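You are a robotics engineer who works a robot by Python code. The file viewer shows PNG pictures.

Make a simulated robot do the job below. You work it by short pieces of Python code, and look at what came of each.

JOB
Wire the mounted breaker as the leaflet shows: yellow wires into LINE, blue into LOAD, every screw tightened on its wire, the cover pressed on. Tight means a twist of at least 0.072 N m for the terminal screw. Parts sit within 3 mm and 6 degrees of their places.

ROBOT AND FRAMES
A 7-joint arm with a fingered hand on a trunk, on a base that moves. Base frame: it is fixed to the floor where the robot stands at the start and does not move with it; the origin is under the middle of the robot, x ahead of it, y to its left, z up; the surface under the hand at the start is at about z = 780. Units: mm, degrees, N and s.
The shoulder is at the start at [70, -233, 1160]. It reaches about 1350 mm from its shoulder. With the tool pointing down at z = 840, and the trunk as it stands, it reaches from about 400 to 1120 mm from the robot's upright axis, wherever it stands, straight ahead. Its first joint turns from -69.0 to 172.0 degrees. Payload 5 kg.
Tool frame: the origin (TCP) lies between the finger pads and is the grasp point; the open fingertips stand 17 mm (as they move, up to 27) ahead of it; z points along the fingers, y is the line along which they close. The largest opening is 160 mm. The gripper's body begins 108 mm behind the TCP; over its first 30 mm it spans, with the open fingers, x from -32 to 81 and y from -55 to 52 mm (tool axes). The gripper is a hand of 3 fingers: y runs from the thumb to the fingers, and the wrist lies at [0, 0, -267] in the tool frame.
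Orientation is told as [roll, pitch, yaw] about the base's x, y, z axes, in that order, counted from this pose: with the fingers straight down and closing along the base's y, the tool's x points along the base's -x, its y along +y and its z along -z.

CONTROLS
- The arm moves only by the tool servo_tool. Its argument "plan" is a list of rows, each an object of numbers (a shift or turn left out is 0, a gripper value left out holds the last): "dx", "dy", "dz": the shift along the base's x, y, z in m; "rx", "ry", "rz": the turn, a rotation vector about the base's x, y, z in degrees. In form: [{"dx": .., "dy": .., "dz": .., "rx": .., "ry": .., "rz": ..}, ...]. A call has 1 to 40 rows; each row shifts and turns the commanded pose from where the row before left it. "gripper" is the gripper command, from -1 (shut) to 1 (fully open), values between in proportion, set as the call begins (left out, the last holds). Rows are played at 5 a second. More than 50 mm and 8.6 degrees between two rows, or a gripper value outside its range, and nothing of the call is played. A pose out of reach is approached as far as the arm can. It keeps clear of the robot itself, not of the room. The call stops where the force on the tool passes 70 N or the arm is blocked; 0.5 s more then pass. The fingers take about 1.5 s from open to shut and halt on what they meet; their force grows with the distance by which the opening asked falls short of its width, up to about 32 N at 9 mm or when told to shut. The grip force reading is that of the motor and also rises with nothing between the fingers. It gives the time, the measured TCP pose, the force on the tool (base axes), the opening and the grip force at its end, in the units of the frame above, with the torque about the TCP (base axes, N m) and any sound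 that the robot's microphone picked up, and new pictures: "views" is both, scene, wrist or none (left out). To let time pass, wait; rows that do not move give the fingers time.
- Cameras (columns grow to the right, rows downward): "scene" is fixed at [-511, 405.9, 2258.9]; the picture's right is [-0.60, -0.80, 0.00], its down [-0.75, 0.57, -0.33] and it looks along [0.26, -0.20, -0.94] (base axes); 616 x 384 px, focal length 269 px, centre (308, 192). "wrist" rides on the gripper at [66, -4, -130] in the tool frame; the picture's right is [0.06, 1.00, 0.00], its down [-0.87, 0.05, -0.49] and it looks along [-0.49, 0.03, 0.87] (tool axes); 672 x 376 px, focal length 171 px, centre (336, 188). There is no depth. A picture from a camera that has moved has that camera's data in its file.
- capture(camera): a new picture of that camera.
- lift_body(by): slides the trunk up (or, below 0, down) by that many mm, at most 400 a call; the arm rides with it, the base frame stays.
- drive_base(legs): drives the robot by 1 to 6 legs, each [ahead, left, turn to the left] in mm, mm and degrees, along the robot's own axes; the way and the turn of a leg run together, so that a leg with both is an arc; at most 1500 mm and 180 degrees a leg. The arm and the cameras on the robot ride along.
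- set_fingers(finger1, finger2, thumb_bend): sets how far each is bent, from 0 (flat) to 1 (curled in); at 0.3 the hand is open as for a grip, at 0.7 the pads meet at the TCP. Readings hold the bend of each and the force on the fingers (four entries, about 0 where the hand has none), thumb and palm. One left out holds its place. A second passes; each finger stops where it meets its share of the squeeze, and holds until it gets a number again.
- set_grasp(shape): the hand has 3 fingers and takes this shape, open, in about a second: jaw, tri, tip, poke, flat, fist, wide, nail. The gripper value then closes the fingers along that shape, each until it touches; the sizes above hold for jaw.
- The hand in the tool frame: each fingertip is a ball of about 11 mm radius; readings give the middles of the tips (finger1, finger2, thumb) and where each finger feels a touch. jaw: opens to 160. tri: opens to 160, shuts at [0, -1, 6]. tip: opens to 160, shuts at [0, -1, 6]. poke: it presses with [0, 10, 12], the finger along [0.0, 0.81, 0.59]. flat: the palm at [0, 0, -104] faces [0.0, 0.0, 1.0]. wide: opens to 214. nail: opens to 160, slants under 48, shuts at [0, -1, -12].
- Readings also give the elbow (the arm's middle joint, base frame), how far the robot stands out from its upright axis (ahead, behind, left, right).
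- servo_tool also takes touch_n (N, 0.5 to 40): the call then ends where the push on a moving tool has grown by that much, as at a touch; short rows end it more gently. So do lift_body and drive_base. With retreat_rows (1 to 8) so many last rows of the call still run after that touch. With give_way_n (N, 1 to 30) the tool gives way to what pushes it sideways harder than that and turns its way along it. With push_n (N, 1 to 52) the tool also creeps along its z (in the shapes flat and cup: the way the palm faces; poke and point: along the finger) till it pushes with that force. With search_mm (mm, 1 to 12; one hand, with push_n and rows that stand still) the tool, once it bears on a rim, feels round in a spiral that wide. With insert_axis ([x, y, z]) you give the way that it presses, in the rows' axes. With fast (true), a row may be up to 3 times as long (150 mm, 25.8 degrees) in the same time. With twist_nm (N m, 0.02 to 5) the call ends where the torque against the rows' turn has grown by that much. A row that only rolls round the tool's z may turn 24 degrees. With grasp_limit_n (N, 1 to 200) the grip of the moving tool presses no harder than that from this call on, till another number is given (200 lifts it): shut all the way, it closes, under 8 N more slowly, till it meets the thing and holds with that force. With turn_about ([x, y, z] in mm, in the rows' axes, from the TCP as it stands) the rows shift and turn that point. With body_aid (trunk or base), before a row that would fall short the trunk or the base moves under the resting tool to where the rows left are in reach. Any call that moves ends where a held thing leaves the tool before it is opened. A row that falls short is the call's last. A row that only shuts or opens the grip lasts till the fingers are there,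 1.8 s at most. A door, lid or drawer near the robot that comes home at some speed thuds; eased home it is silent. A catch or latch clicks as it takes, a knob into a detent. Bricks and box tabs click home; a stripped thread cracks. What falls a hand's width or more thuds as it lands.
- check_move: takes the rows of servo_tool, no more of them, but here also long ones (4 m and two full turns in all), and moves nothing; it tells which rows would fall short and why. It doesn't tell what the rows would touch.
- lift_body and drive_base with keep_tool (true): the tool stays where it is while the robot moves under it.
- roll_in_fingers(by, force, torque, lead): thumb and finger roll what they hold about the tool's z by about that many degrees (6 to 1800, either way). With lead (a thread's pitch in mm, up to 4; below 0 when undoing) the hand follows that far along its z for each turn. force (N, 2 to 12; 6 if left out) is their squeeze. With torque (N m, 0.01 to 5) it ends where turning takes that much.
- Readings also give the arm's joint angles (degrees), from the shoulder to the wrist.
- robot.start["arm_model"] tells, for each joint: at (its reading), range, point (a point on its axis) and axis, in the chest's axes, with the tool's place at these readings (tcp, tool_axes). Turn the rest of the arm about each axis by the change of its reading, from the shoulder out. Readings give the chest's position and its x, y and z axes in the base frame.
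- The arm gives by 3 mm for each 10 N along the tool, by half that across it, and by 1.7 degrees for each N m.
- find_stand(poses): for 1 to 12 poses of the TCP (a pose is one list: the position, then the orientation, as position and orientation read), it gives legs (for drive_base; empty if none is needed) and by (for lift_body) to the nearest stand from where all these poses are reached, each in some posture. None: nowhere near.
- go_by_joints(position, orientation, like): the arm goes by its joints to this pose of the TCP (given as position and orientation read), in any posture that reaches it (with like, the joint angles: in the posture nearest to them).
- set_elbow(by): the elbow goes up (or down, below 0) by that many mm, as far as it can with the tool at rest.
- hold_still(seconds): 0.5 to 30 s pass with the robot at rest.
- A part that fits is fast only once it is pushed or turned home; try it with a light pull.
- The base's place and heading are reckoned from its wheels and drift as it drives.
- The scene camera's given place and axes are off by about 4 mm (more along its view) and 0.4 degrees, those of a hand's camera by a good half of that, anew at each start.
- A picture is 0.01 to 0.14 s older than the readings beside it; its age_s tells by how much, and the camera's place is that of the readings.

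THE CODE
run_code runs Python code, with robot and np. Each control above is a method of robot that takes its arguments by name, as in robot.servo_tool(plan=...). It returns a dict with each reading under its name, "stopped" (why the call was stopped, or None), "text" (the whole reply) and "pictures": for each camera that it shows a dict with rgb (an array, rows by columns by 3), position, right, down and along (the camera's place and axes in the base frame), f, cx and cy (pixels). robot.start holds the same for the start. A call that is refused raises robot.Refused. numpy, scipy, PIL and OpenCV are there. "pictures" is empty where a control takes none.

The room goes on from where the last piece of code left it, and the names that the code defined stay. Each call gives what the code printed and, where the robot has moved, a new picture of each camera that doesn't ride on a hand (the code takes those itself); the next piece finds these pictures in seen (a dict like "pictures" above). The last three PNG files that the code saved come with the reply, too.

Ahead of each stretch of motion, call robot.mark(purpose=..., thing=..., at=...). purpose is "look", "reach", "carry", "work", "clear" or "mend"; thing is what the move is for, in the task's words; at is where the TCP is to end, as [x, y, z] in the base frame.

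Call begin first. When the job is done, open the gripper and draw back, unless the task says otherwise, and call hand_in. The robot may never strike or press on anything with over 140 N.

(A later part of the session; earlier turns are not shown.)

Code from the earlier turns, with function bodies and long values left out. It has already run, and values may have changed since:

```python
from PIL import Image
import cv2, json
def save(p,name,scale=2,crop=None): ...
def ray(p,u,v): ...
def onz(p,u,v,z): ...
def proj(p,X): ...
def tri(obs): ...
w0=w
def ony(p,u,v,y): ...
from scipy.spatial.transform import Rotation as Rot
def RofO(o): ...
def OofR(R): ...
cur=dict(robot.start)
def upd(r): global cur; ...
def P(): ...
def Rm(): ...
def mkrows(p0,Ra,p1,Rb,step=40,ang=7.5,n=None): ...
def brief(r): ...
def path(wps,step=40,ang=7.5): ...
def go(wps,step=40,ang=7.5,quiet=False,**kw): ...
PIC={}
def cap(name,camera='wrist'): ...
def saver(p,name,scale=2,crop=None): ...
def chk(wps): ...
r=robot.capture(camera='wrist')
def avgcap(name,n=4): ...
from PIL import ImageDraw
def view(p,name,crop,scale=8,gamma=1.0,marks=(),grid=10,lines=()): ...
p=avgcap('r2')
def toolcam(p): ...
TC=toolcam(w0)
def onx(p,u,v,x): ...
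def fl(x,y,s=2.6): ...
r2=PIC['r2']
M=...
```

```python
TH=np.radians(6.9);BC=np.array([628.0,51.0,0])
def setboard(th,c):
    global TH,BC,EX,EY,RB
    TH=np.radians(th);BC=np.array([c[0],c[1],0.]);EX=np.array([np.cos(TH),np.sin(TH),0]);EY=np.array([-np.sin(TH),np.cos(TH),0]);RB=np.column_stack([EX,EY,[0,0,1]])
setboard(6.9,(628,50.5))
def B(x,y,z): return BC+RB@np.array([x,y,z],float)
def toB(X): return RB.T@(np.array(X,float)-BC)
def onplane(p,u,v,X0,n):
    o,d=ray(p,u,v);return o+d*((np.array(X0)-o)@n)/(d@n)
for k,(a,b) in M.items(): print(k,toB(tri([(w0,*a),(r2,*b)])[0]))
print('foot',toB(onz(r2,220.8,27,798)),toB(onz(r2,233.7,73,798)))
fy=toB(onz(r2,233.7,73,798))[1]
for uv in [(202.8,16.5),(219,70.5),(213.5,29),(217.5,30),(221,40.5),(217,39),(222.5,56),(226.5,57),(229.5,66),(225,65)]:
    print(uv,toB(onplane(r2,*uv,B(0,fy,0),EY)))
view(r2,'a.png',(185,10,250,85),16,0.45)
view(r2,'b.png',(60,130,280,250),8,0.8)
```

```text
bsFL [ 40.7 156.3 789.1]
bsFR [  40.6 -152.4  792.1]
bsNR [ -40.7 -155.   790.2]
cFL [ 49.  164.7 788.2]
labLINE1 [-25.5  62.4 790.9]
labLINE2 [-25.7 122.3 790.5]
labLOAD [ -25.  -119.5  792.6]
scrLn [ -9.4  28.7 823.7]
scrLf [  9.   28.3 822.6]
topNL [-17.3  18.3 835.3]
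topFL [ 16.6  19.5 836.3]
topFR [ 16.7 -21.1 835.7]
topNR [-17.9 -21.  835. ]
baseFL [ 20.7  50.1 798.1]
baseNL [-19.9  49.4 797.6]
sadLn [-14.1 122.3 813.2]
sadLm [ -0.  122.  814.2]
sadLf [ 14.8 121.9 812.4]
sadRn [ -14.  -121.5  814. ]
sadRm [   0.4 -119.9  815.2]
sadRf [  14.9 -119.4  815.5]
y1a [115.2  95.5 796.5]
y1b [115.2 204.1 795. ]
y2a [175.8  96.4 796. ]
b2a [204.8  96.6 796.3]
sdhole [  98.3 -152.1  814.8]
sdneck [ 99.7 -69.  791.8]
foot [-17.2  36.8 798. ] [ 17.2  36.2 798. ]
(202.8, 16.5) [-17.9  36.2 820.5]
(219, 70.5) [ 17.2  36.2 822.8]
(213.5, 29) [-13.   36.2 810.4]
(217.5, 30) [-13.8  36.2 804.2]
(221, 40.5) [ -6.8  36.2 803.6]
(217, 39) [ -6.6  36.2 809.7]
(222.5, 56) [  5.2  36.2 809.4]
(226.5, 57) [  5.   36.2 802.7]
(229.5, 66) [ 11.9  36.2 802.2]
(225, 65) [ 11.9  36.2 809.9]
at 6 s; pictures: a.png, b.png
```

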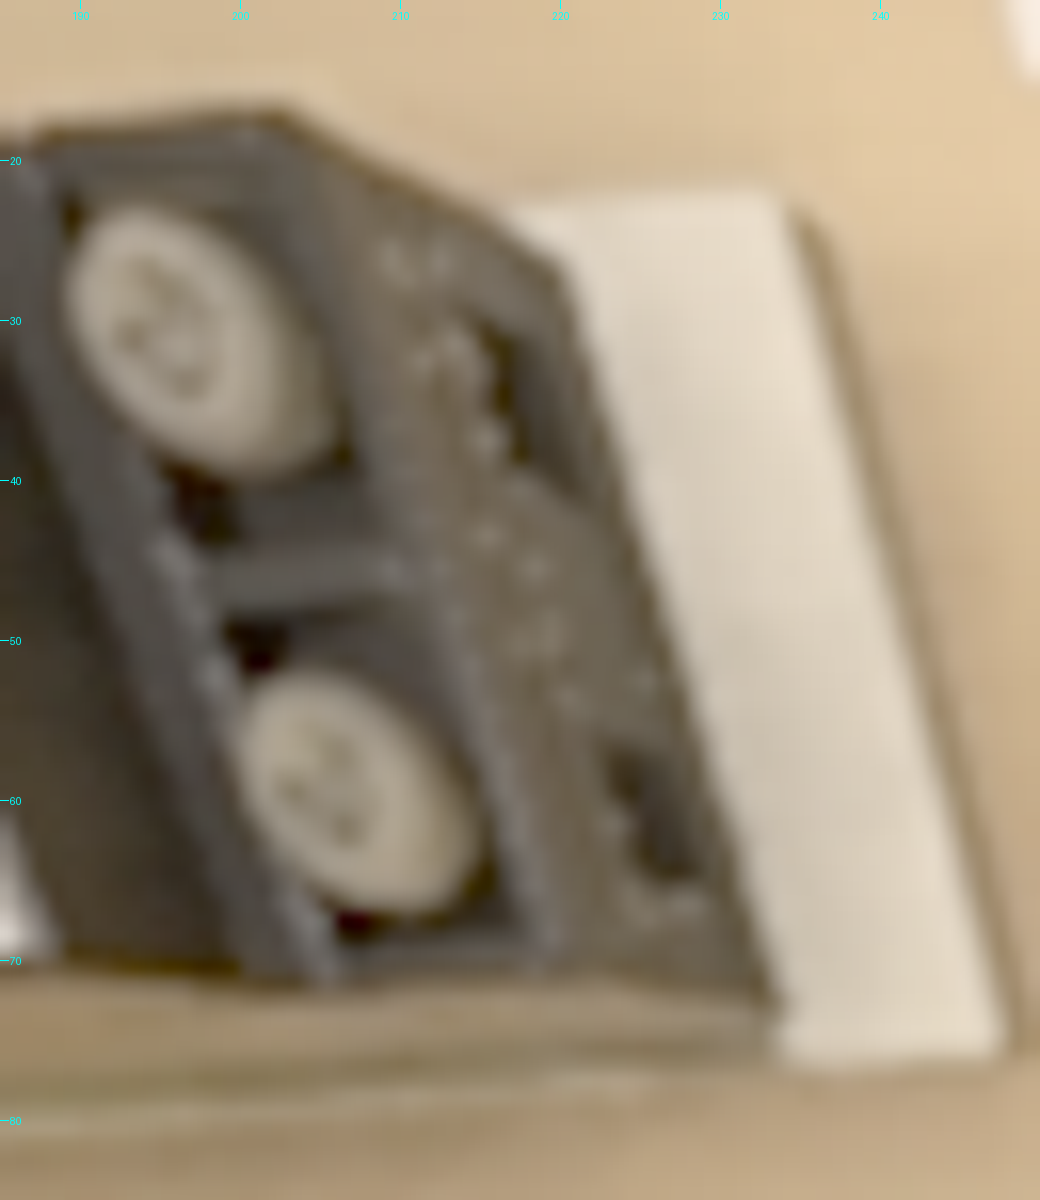

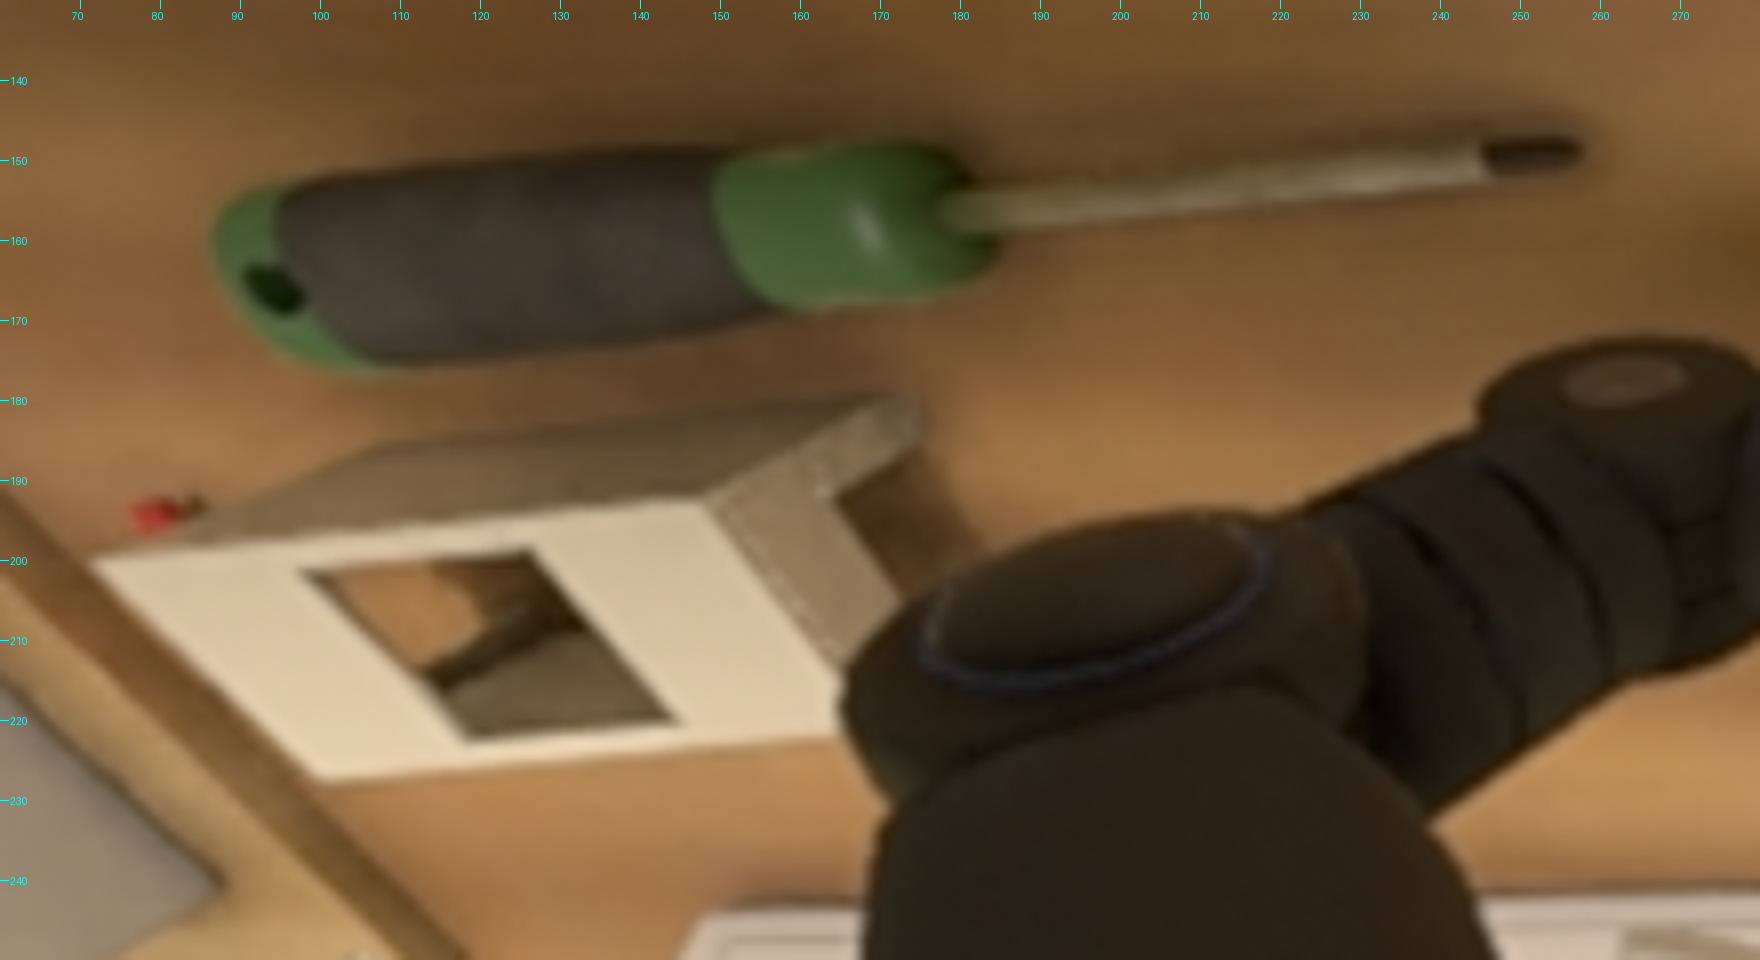

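```python
for k,(a,b) in dict(cvNR=((131.3,199.3),(71,200)),cvNL=((170,195.5),(148,192.5)),cvFR=((143,214),(100.5,227.5)),cvbNL=((181,189),(173,179)),win1=((144.4,200.4),(97,201)),win2=((158.6,199.3),(126.5,198.5)),win3=((166.3,210.3),(145,220.3)),win4=((152.6,211.2),(118.5,222.6)),red=((131.5,197.5),(79,194.3))).items():
    X,e=tri([(w0,*a),(r2,*b)]);print(k,X,toB(X),e)
for uv in [(258,148.9),(245,149.8),(178,156.3),(90,164)]: print(uv,toB(onz(r2,*uv,794)))
print(toB(onz(r2,120,150,794)),toB(onz(r2,125,174.6,794)),toB(onz(r2,165,148,794)),toB(onz(r2,170,168,794)))
AM=robot.start['arm_model']
def fk(q):
    T=np.eye(4);pts=[]
    for i in range(7):
        a=np.array(AM['axis'][i]);a=a/np.linalg.norm(a);pt=np.array(AM['point'][i])
        pts.append(T[:3,:3]@pt+T[:3,3])
        Ri=Rot.from_rotvec(a*np.radians(q[i]-AM['at'][i])).as_matrix()
        Ti=np.eye(4);Ti[:3,:3]=Ri;Ti[:3,3]=pt-Ri@pt;T=T@Ti
    return T[:3,:3]@np.array(AM['tcp'])+T[:3,3],T[:3,:3]@np.array(AM['tool_axes']).T,np.array(pts)
p_,R_,pts=fk(cur['joint angles']);Cax=np.array(cur['chest axes']).T
print(Cax@p_+cur['chest position'],OofR(Cax@R_),P());print(pts+cur['chest position'])
from scipy.optimize import least_squares
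RG=np.array(AM['range'])
def ik(p,R,q0,chest=(5,-1,1160),head=0,wreg=0.02):
    Rh=Rot.from_euler('z',head,degrees=True).as_matrix()
    pl=Rh.T@(np.array(p)-chest);Rl=Rh.T@R
    def f(q):
        a,b,_=fk(q);return np.r_[a-pl,5*Rot.from_matrix(b@Rl.T).as_rotvec(degrees=True),wreg*(q-q0)]
    s=least_squares(f,np.clip(q0,RG[:,0]+1,RG[:,1]-1),bounds=(RG[:,0],RG[:,1]))
    return s.x,np.linalg.norm(s.fun[:6])
q0=np.array(cur['joint angles'])
for ch in [(5,-1,1160),(5,150,1160),(5,250,1160),(5,-1,1050),(5,150,1050),(-80,150,1100)]:
    print(ch)
    for nm,pp,o in [('rack',B(115,150,800),[0,0,-83]),('rack4',B(205,150,800),[0,0,-83]),('line',B(9,85,812),[0,0,97]),('load',B(9,-85,812),[0,0,-83]),('screw',B(0,28,990),[0,0,30])]:
        print('  ',nm,*ik(pp,RofO(o),q0,ch))
```

```text
cvNR [ 789.6 -134.5  823.1] [ 138.2 -203.1  823.1] [array([0. , 0.1]), array([ 0. , -0.1])]
cvNL [769.7 -28.1 826.5] [131.2 -95.  826.5] [array([-0. ,  0.2]), array([ 0.1, -0.4])]
cvFR [ 839.8 -133.8  818.7] [ 188.2 -208.4  818.7] [array([0., 0.]), array([0., 0.])]
cvbNL [767.5 -23.5 795.7] [129.6 -90.3 795.7] [array([ 0.3, -0.1]), array([-0.5,  0.2])]
win1 [787.7 -98.3 826.2] [ 140.6 -166.9  826.2] [array([ 0. , -0.2]), array([-0. ,  0.5])]
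win2 [785.3 -66.5 821.5] [ 142.1 -135.   821.5] [array([ 0.1, -0.3]), array([-0.1,  0.6])]
win3 [829.  -73.9 811.6] [ 184.6 -147.6  811.6] [array([0., 0.]), array([-0., -0.])]
win4 [ 829.8 -105.   817.4] [ 181.6 -178.7  817.4] [array([0.1, 0.1]), array([-0.1, -0.2])]
red [ 802.4 -168.4  795.1] [ 146.8 -238.2  795.1] [array([ 0.1, -0.5]), array([-0.2,  1. ])]
(258, 148.9) [ 95.7  36.5 794. ]
(245, 149.8) [ 95.9  20.  794. ]
(178, 156.3) [ 99.1 -67.7 794. ]
(90, 164) [ 102.4 -187.2  794. ]
[  86.9 -135.6  794. ] [ 119.8 -152.   794. ] [ 87.7 -78.3 794. ] [114.1 -86.5 794. ]
[711.  196.6 876.8] [ 0.3 -0.5 -0. ] [714.5 196.6 872.8]
[[  70.7 -146.7 1160.9]
 [  70.7 -234.7 1160.9]
 [ 224.  -234.1 1230.6]
 [ 588.  -198.1 1379.7]
 [ 671.6  193.  1233.5]
 [ 708.8  195.3 1147. ]
 [ 709.5  195.5 1092. ]]
(5, -1, 1160)
   rack [ 102.    -1.  -107.2   86.5  -73.3   13.2  170.6] 0.008309494838564453
   rack4 [ 100.5   -5.2 -109.    69.9  -74.7   16.9  158.6] 0.006125409688387141
   line [ 119.7    0.9 -124.9  109.4  -48.7   18.     8.8] 0.008090158721766876
   load [ 102.2   25.7 -104.7  115.4  -76.9    6.2  172. ] 0.02806450702748805
   screw [ 125.8   13.2 -110.6  112.4  -65.6   28.    68.9] 0.0026466542829102855
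(5, 150, 1160)
   rack [ 104.5   13.4 -110.7   99.6  -70.7   11.3  168.5] 0.00881407214877239
   rack4 [ 102.7    9.5 -111.1   84.5  -72.3   14.5  157.8] 0.006892178607305393
   line [ 120.2   16.  -127.9  118.9  -51.8   12.9    0.4] 0.00986914506728479
   load [ 113.    38.2 -120.2  120.6  -67.8    8.   162.2] 0.009428654853140478
   screw [ 128.7   27.7 -115.6  120.5  -67.4   26.3   60.4] 0.004259570374702232
(5, 250, 1160)
   rack [ 106.5   22.5 -113.9  105.2  -69.3   10.5  164.3] 0.008734180080268354
   rack4 [ 104.4   18.4 -113.6   90.6  -71.    13.7  154.6] 0.006975085473176348
   line [ 121.5   26.1 -131.4  122.7  -53.6   10.8   -7.3] 0.011455646557025785
   load [ 115.7   47.7 -124.1  120.5  -69.1    7.6  152. ] 0.008741128795680338
   screw [ 131.3   37.2 -119.8  123.1  -70.    25.4   51.8] 0.005610730377583634
(5, -1, 1050)
   rack [ 109.4   -0.3 -104.    86.8  -77.    20.4  170.1] 0.008171814238620295
   rack4 [ 107.9   -5.  -106.9   70.   -78.8   23.3  157.6] 0.00589100014701068
   line [ 127.1    3.7 -119.9  109.8  -52.4   26.6    8. ] 0.008109456731124053
   load [ 109.7   26.4 -100.1  115.8  -81.2   15.6  172. ] 0.03180323573175883
   screw [ 133.    13.8 -107.5  108.2  -70.2   37.7   64.6] 0.0033641601328860296
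(5, 150, 1050)
   rack [ 112.    14.1 -107.4  100.   -74.7   19.1  168.2] 0.008677443447308614
   rack4 [ 110.     9.8 -108.9   84.7  -76.6   21.2  157.1] 0.0067172507331404235
   line [ 127.7   18.8 -122.6  119.3  -56.5   22.4   -0.2] 0.009451697574178639
   load [ 121.2   39.1 -116.2  121.   -73.    17.8  162. ] 0.009224527708273924
   screw [ 136.    27.8 -112.3  116.2  -72.7   36.5   56. ] 0.0044793670321634695
(-80, 150, 1100)
   rack [ 107.    11.  -110.1   86.5  -74.4   17.9  158. ] 0.006962030808090422
   rack4 [ 104.9    4.7 -112.1   68.2  -76.2   21.7  146.1] 0.004640990777041977
   line [ 125.6   13.5 -131.9  108.7  -49.2   23.5   -6.3] 0.009753136154224698
   load [ 114.8   35.5 -117.4  108.8  -71.9   15.2  153.8] 0.007947667316878208
   screw [ 131.9   23.9 -119.   107.   -69.2   33.4   49.4] 0.004845348720734658
at 6 s; pictures: none, as the robot has not moved
```

```python
def RotB(ax,deg):
    return Rot.from_rotvec(np.array(ax,float)/np.linalg.norm(ax)*np.radians(deg)).as_matrix()
Rm83=RofO([0,0,-83.1]);Rp97=RofO([0,0,96.9])
tests=[('rack',B(115,150,800),Rm83),('rack4',B(205,150,800),Rm83),('line',B(9,85,812),Rp97),('lineroll',B(-9,85,812),RotB(EY,-28)@Rp97),('load',B(9,-85,812),Rm83),('loadroll',B(-9,-85,812),RotB(EY,-28)@Rm83),('loadroll+',B(9,-85,812),RotB(EY,28)@Rm83),
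 ('sd',B(100,-120,800),RotB(EX,30)@Rm83),('sd2',B(100,-120,800),RotB(EX,30)@Rp97),('sdup',B(80,-100,930),RotB(EX,-55)@Rm83),('sdup2',B(80,-100,930),RotB(EX,-55)@Rp97),('screw',B(0,28,970),RofO([0,0,30])),('cover',B(0,0,830),RofO([0,0,7]))]
for ch in [(-45,200,1160),(-100,200,1160),(-100,300,1160)]:
    print(ch)
    for nm,pp,R in tests:
        q,e=ik(pp,R,q0,ch);print('  ',nm,q,round(e,2))
save(robot.capture(camera='scene')['pictures']['scene'],'s.png',2.5)
```

```text
(-45, 200, 1160)
   rack [ 104.5   16.5 -112.3   95.   -70.8   12.5  160.9] 0.01
   rack4 [ 102.5   11.5 -112.8   78.8  -72.5   16.1  150.4] 0.01
   line [ 121.7   18.6 -133.2  114.8  -49.6   15.3   -7. ] 0.01
   lineroll [ 118.8   22.1 -129.5  132.2  -54.9  -24.8    5.3] 0.02
   load [ 112.7   41.  -121.3  113.8  -68.8    9.5  153. ] 0.01
   loadroll [ 112.9   50.2 -123.6  132.6  -59.3  -25.8  159.2] 0.01
   loadroll+ [ 108.2   28.4 -124.5   91.5  -84.    37.2  135.7] 0.0
   sd [  99.6   51.5 -110.4   94.6  -57.4   28.7  131.6] 0.01
   sd2 [ 119.8   41.5 -147.    97.4  -26.    37.2  -34. ] 0.01
   sdup [ 125.3   -3.3 -147.   101.5  -84.    16.6  161.2] 10.61
   sdup2 [ 125.3   -3.3 -147.   101.5  -84.    16.6  -18.8] 10.62
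   screw [ 128.2   30.1 -121.   115.8  -66.8   25.1   51.8] 0.0
   cover [ 117.8   31.7 -125.4  116.5  -62.2   12.7   73.5] 0.0
(-100, 200, 1160)
   rack [ 103.4   14.3 -112.7   85.8  -71.8   14.6  154.3] 0.01
   rack4 [ 101.2    7.7 -113.9   67.2  -73.5   19.   143. ] 0.0
   line [ 122.4   15.4 -137.4  107.6  -45.8   19.7  -10.3] 0.01
   lineroll [ 120.8   20.8 -133.7  125.8  -48.4  -21.    -0.8] 0.02
   load [ 111.    38.3 -120.4  105.6  -69.4   11.5  148. ] 0.01
   loadroll [ 111.2   48.8 -121.9  125.6  -57.8  -22.9  154.3] 0.01
   loadroll+ [ 108.4   22.9 -129.3   81.3  -84.    41.6  128.7] 0.0
   sd [  97.8   46.7 -108.8   85.2  -59.8   31.6  127.4] 0.01
   sd2 [ 117.2   37.2 -147.    89.1  -24.    42.1  -33.6] 0.01
   sdup [ 123.1   -2.2 -147.    94.1  -84.    14.6  155.2] 21.44
   sdup2 [ 123.1   -2.2 -147.    94.1  -84.    14.6  -24.8] 21.45
   screw [ 127.6   27.1 -124.   108.   -65.6   27.    46.7] 0.01
   cover [ 117.1   29.3 -126.7  108.7  -61.5   15.5   68.6] 0.0
(-100, 300, 1160)
   rack [ 105.1   22.7 -115.3   90.4  -70.6   14.   150.1] 0.01
   rack4 [ 102.6   16.1 -115.7   72.9  -72.4   18.2  139.9] 0.0
   line [ 124.3   23.5 -141.6  110.   -46.5   18.3  -17.9] 0.01
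   lineroll [ 121.5   33.7 -136.4  128.3  -47.4  -22.5  -12.5] 0.02
   load [ 113.1   45.9 -123.8  104.4  -70.1   11.5  138.9] 0.01
   loadroll [ 112.3   60.5 -122.8  124.1  -56.1  -20.5  140.9] 0.01
   loadroll+ [ 110.5   27.7 -135.2   80.4  -84.    41.2  120.9] 0.0
   sd [  99.7   50.5 -112.5   80.   -62.9   36.1  117.8] 0.0
   sd2 [ 116.8   42.8 -147.    84.4  -31.1   46.6  -44.4] 0.01
   sdup [ 123.4    8.4 -147.    97.8  -84.     6.2  152.1] 28.69
   sdup2 [ 123.4    8.4 -147.    97.7  -84.     6.2  -27.9] 28.68
   screw [ 130.1   35.  -128.3  109.3  -67.3   26.1   38.4] 0.01
   cover [ 119.5   37.4 -130.9  109.4  -62.1   15.    60.3] 0.01
at 6 s; pictures: s.png
```

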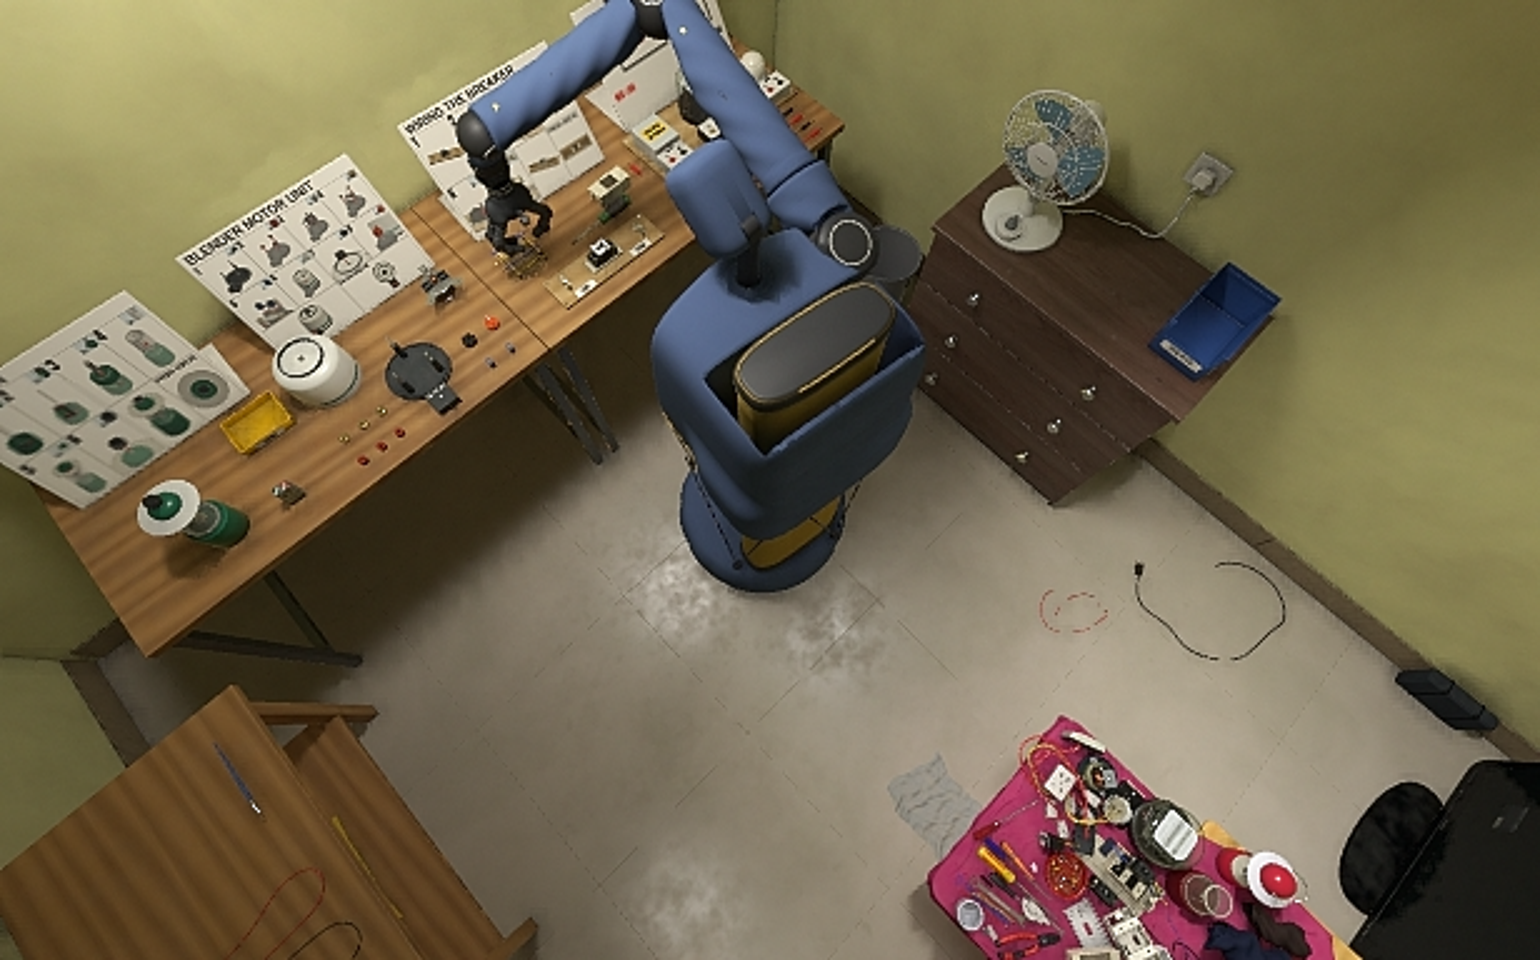

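```python
robot.mark(purpose='reach',thing='yellow wire',at=[715,197,873])
r=upd(robot.drive_base(legs=[[-80,220,0]],keep_tool=True));print(r['text'])
r=upd(robot.set_grasp(shape='jaw'));print(r['text'])
p=avgcap('r3');saver(p,'a.png',2.6)
```

```text
clock: 11.4
position: [716.8, 191.0, 873.5]
orientation: [0.2, -0.2, 0.0]
force: [-0.3, 0.2, 0.1]
torque: [0.02, 0.03, 0.0]
grip_width: 23.7
gripper_force: 0.2
shape: nail
bend: [0.7, 0.7, 0.54]
finger forces: [0.0, 0.0, 0.1, 0.1, 0.1, 0.1]
fingertips: [[15.3, 22.2, -10.8], [-15.1, 21.7, -12.8], [0.8, -25.2, -13.6]]
joint angles: [116.5, 16.9, -121.4, 96.4, -64.0, 22.2, 77.7]
elbow: [490.0, -151.8, 1386.7]
trunk travel left (down, up): [-549.0, 391.0]
robot x, y, heading: [-73.9, 217.4, -0.3]
stands out: [851.0, 280.0, 280.0, 460.0]
chest position: [-71.8, 213.3, 1158.0]
chest axes: [[1.0, -0.0009, -0.005], [0.0009, 1.0, 0.002], [0.005, -0.002, 1.0]]
clock: 12.3
position: [716.8, 190.6, 873.5]
orientation: [0.2, -0.2, 0.0]
force: [-0.3, 0.0, -0.3]
torque: [0.0, 0.0, 0.01]
grip_width: 152.7
gripper_force: 0.2
shape: jaw
bend: [0.31, 0.31, 0.33]
finger forces: [0.0, 0.0, 0.1, 0.0, 0.0, 0.0]
fingertips: [[14.3, 88.2, 7.2], [-14.6, 88.5, 7.8], [0.2, -89.3, 5.8]]
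joint angles: [116.6, 16.9, -121.4, 96.4, -64.0, 22.2, 77.7]
elbow: [490.0, -151.8, 1386.7]
trunk travel left (down, up): [-549.0, 391.0]
robot x, y, heading: [-73.9, 217.2, -0.3]
stands out: [850.0, 280.0, 280.0, 460.0]
chest position: [-72.7, 212.6, 1160.3]
chest axes: [[1.0, -0.0009, -0.0051], [0.001, 1.0, 0.0025], [0.0051, -0.0025, 1.0]]
at 12 s; pictures: scene, a.png
```

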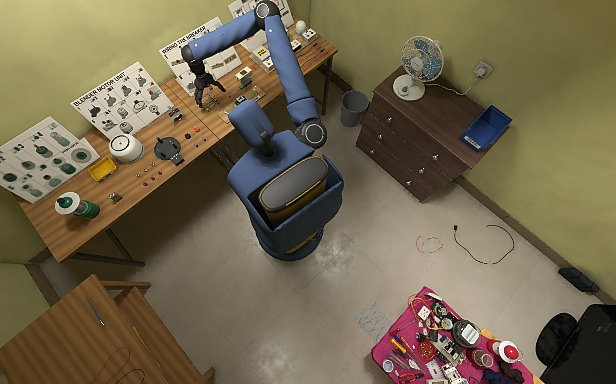

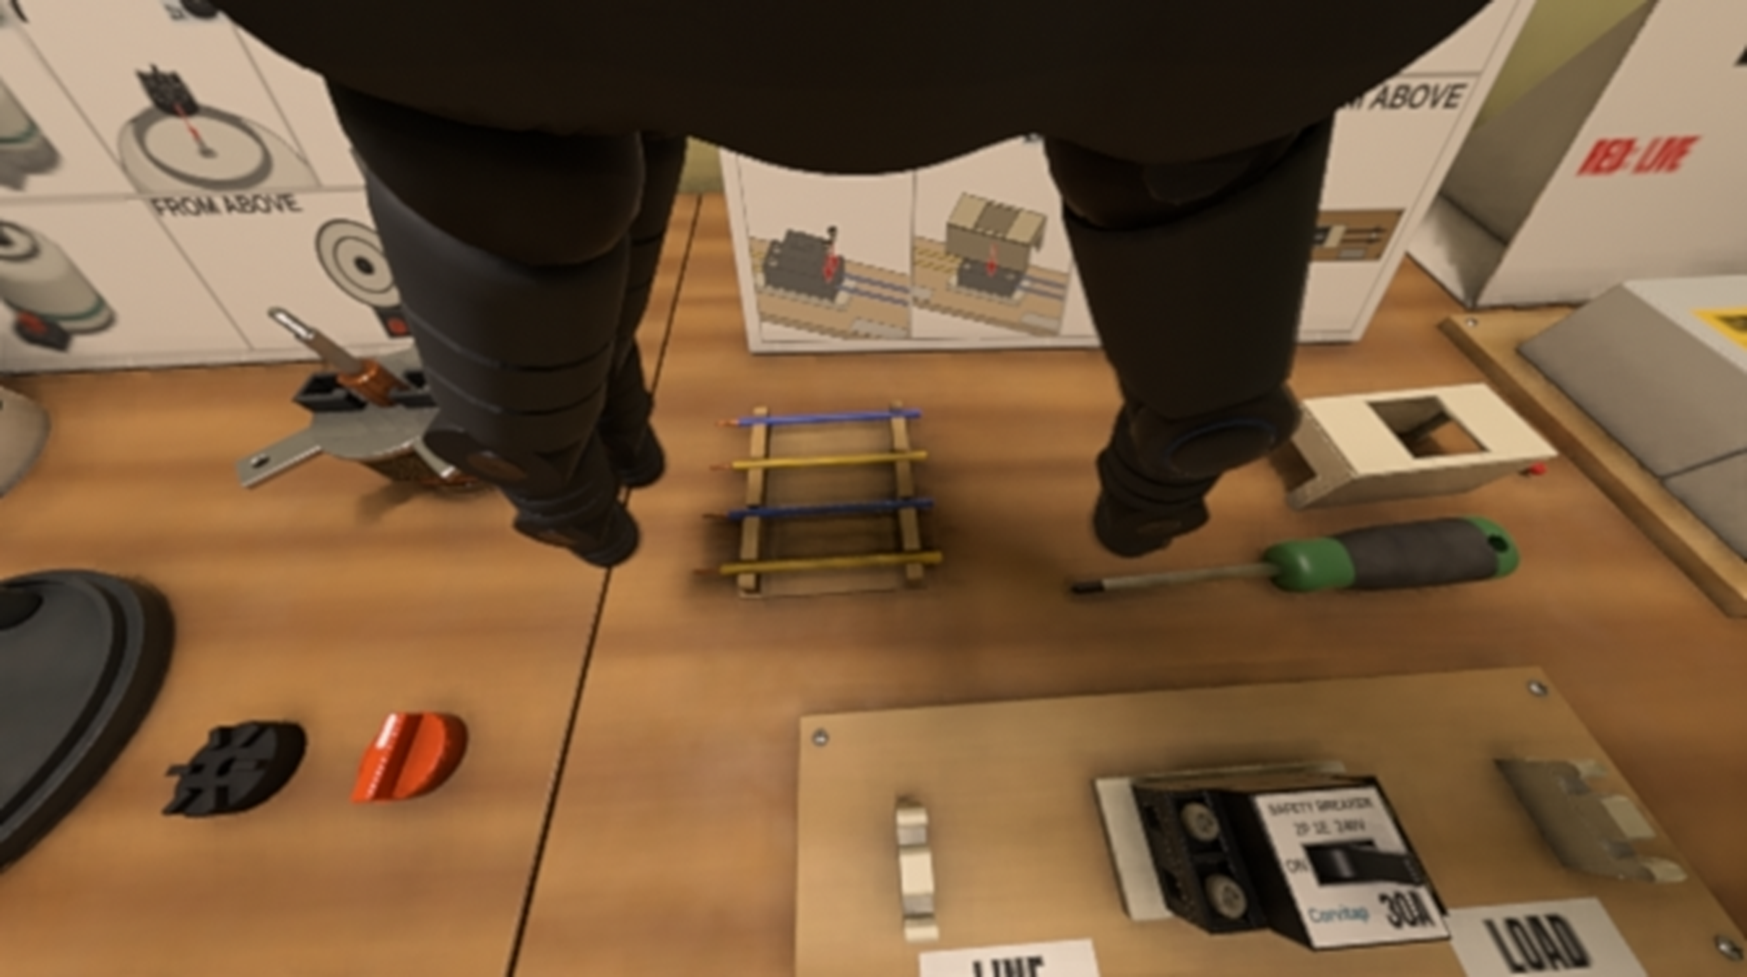

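```python
def gray(p): return np.asarray(p['rgb']).astype(np.float32).mean(2)
def track(pa,uv,pb,X,n=(0,0,1),h=7,srch=6,up=4):
    # warp patch of pa round uv (on the plane through X) into pb and refine its place
    ga,gb=gray(pa),gray(pb);c=proj(pb,X);n=np.array(n,float)
    off=np.arange(-h*up,h*up+1)/up
    U,V=np.meshgrid(c[0]+off,c[1]+off)
    D=np.array(pb['along'])+(U[...,None]-pb['cx'])/pb['f']*np.array(pb['right'])+(V[...,None]-pb['cy'])/pb['f']*np.array(pb['down'])
    o=np.array(pb['position']);W=o+D*(((X-o)@n)/(D@n))[...,None]
    d=W-np.array(pa['position']);z=d@np.array(pa['along'])
    ua=pa['cx']+pa['f']*(d@np.array(pa['right']))/z;va=pa['cy']+pa['f']*(d@np.array(pa['down']))/z
    e=np.array(uv)-proj(pa,X)
    T=cv2.remap(ga,(ua+e[0]-.5).astype('f4'),(va+e[1]-.5).astype('f4'),cv2.INTER_CUBIC)
    off=np.arange(-(h+srch)*up,(h+srch)*up+1)/up
    U,V=np.meshgrid(c[0]+off,c[1]+off)
    S=cv2.remap(gb,(U-.5).astype('f4'),(V-.5).astype('f4'),cv2.INTER_CUBIC)
    m=cv2.matchTemplate(S,T,cv2.TM_CCOEFF_NORMED);_,mx,_,loc=cv2.minMaxLoc(m)
    return c+np.array(loc)/up-srch,mx
r3=PIC['r3'];W={}
for k,(a,b) in M.items():
    X=tri([(w0,*a),(r2,*b)])[0];W[k]=X
    uv,sc=track(r2,b,r3,X)
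    print(k,uv,round(sc,2),onz(r3,*uv,X[2])-onz(r2,*b,X[2]))
print(toolcam(r3)['position'],r3['position'])
view(r3,'a.png',(295,135,425,230),13,0.7)
```

```text
bsFL [356.3  91.6] 0.97 [ 1.8 -2.9  0. ]
bsFR [ 80.6 111. ] 0.78 [ 2.4 -3.6  0. ]
bsNR [ 6.7 10.7] 0.79 [ 1.6 -4.4  0. ]
cFL [363.9 100. ] 0.99 [ 1.9 -2.8  0. ]
labLINE1 [252.   14.8] 1.0 [ 1.8 -3.2  0. ]
labLINE2 [318.1   8.8] 0.99 [ 1.6 -3.   0. ]
labLOAD [57.6 30.8] 1.0 [ 2.  -3.9  0. ]
scrLn [198.6  29.9] 0.98 [ 1.7 -3.1  0. ]
scrLf [208.8  59.2] 0.97 [ 1.9 -3.   0. ]
topNL [166.9  11.1] 1.0 [ 1.9 -3.1  0. ]
topFL [191.   69.3] 1.0 [ 1.9 -3.3  0. ]
topFR [143.  73.] 0.99 [ 1.9 -3.4  0. ]
topNR [114.   15.2] 0.97 [ 1.9 -3.6  0. ]
baseFL [250.8  76. ] 0.99 [ 1.9 -3.1  0. ]
baseNL [236.8  22.1] 0.99 [ 1.9 -3.1  0. ]
sadLn [317.4  17.4] 1.0 [ 1.8 -3.   0. ]
sadLm [319.2  39.9] 0.98 [ 1.8 -3.   0. ]
sadLf [321.3  62.3] 0.99 [ 2.  -2.8  0. ]
sadRn [30.  40.5] 0.91 [ 2.  -3.8  0. ]
sadRm [45.  61.3] 0.98 [ 2.1 -3.9  0. ]
sadRf [59.6 81.6] 0.77 [ 2.9 -4.1  0. ]
y1a [309.4 161.9] 0.91 [ 1.9 -2.9  0. ]
y1b [403.2 156.3] 0.76 [1.2 8.1 0. ]
y2a [316.  200.5] 0.73 [ 1.9 -2.6  0. ]
b2a [317.7 217.1] 0.97 [ 2.4 -3.4  0. ]
sdhole [ 95.3 165.9] 0.99 [ 1.9 -3.6  0. ]
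sdneck [179.9 156.8] 0.93 [ 2.1 -3.1  0. ]
[  64.4   -5.5 -129.5] [ 651.9  184.6 1002.8]
at 12 s; pictures: a.png
```

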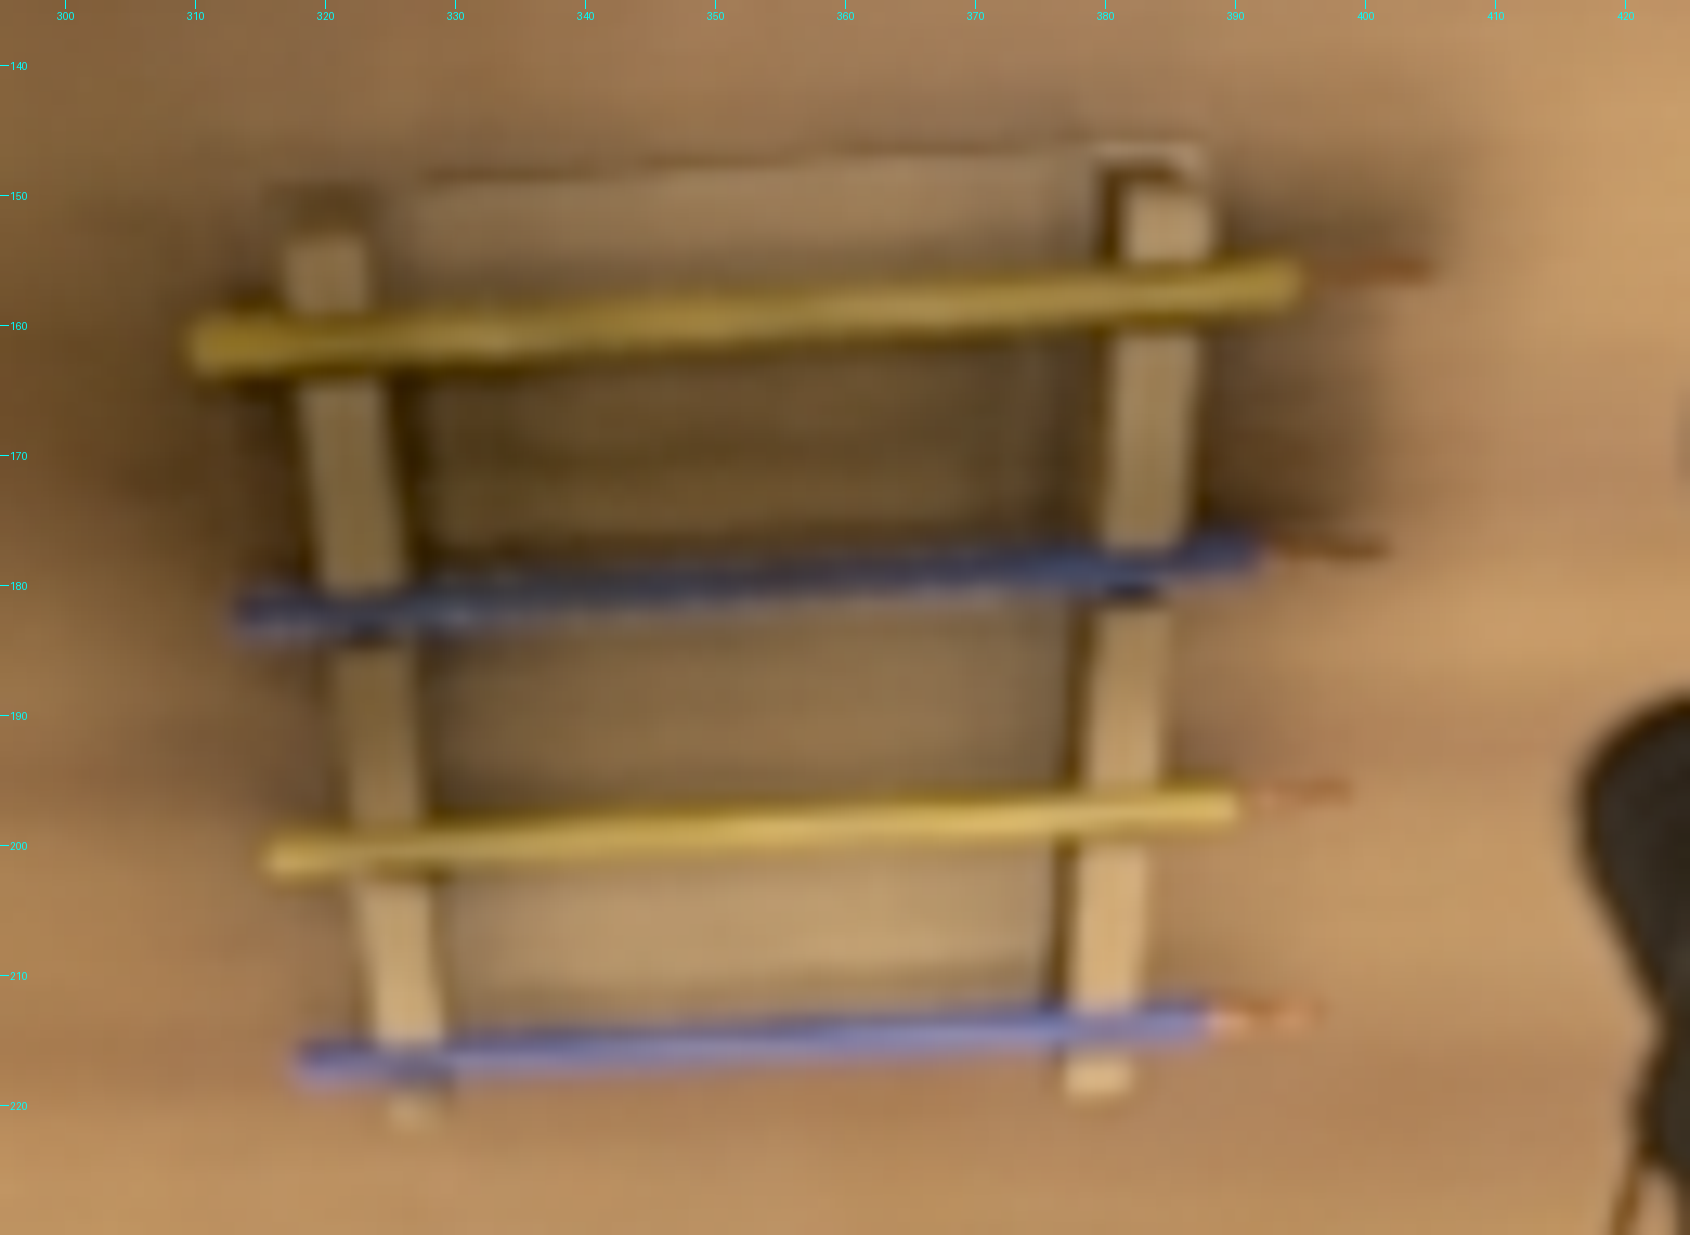

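```python
setboard(6.9,(629.9,47.4))
WP=dict(y1=((309.4,161.8),(395.2,156.7),(405.3,155.8)),b1=((313,182.3),(391.8,177.5),(401.8,177.3)),y2=((315.3,201),(390.3,196.9),(399,195.8)),b2=((317.6,216.8),(387.8,213.3),(396.5,212.8)))
for k,v in WP.items(): print(k,[toB(onz(r3,*uv,796)) for uv in v])
print('rails',[toB(onz(r3,*uv,798)) for uv in [(318,165),(324.6,165),(381,162),(387.2,162)]])
def G(w): return w/80-1
robot.mark(purpose='reach',thing='yellow wire',at=[float(x) for x in B(115,158,805)])
r=go([(B(115,158,835),Rm83)],gripper=G(16));print(r['text'])
p=avgcap('r4');view(p,'a.png',(220,40,460,300),6,0.7);saver(p,'b.png',2.6)
```

```text
y1 [array([115.2,  95.7, 796. ]), array([115. , 204.8, 796. ]), array([114.5, 217.4, 796. ])]
b1 [array([145. ,  96.6, 796. ]), array([144.2, 203.5, 796. ]), array([144.7, 216.9, 796. ])]
y2 [array([175.7,  96.1, 796. ]), array([175.3, 204.5, 796. ]), array([174.2, 216.8, 796. ])]
b2 [array([205.1,  96.1, 796. ]), array([205. , 203.6, 796. ]), array([204.8, 216.8, 796. ])]
rails [array([119.4, 106.4, 798. ]), array([120. , 114.9, 798. ]), array([120.2, 186.8, 798. ]), array([120.7, 194.7, 798. ])]
t 15.3 pos [725.5, 218.3, 834.7] ori [-0.1, 0.3, -83.4] F [0.4, 0.4, -0.7] T [0.0, 0.02, -0.02] w 16.7 gf 0.0 stop None
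clock: 15.3
position: [725.5, 218.3, 834.7]
orientation: [-0.1, 0.3, -83.4]
force: [0.4, 0.4, -0.7]
torque: [0.0, 0.02, -0.02]
grip_width: 16.7
gripper_force: 0.0
shape: jaw
bend: [0.69, 0.69, 0.66]
finger forces: [0.0, 0.0, 0.1, 0.0, 0.0, 0.0]
fingertips: [[14.7, 13.2, 4.1], [-15.8, 13.1, 3.8], [-0.7, -17.2, 1.6]]
joint angles: [106.9, 16.8, -111.1, 92.0, -73.1, 15.3, 157.8]
elbow: [518.5, -148.9, 1303.4]
joints allow a turn about the tool's z of: [10.0, -340.0]
trunk travel left (down, up): [-549.0, 391.0]
robot x, y, heading: [-73.9, 217.2, -0.3]
stands out: [874.0, 280.0, 280.0, 454.0]
chest position: [-73.4, 213.1, 1157.4]
chest axes: [[1.0, -0.001, -0.0053], [0.001, 1.0, 0.0024], [0.0053, -0.0024, 1.0]]
at 15 s; pictures: scene, a.png, b.png
```

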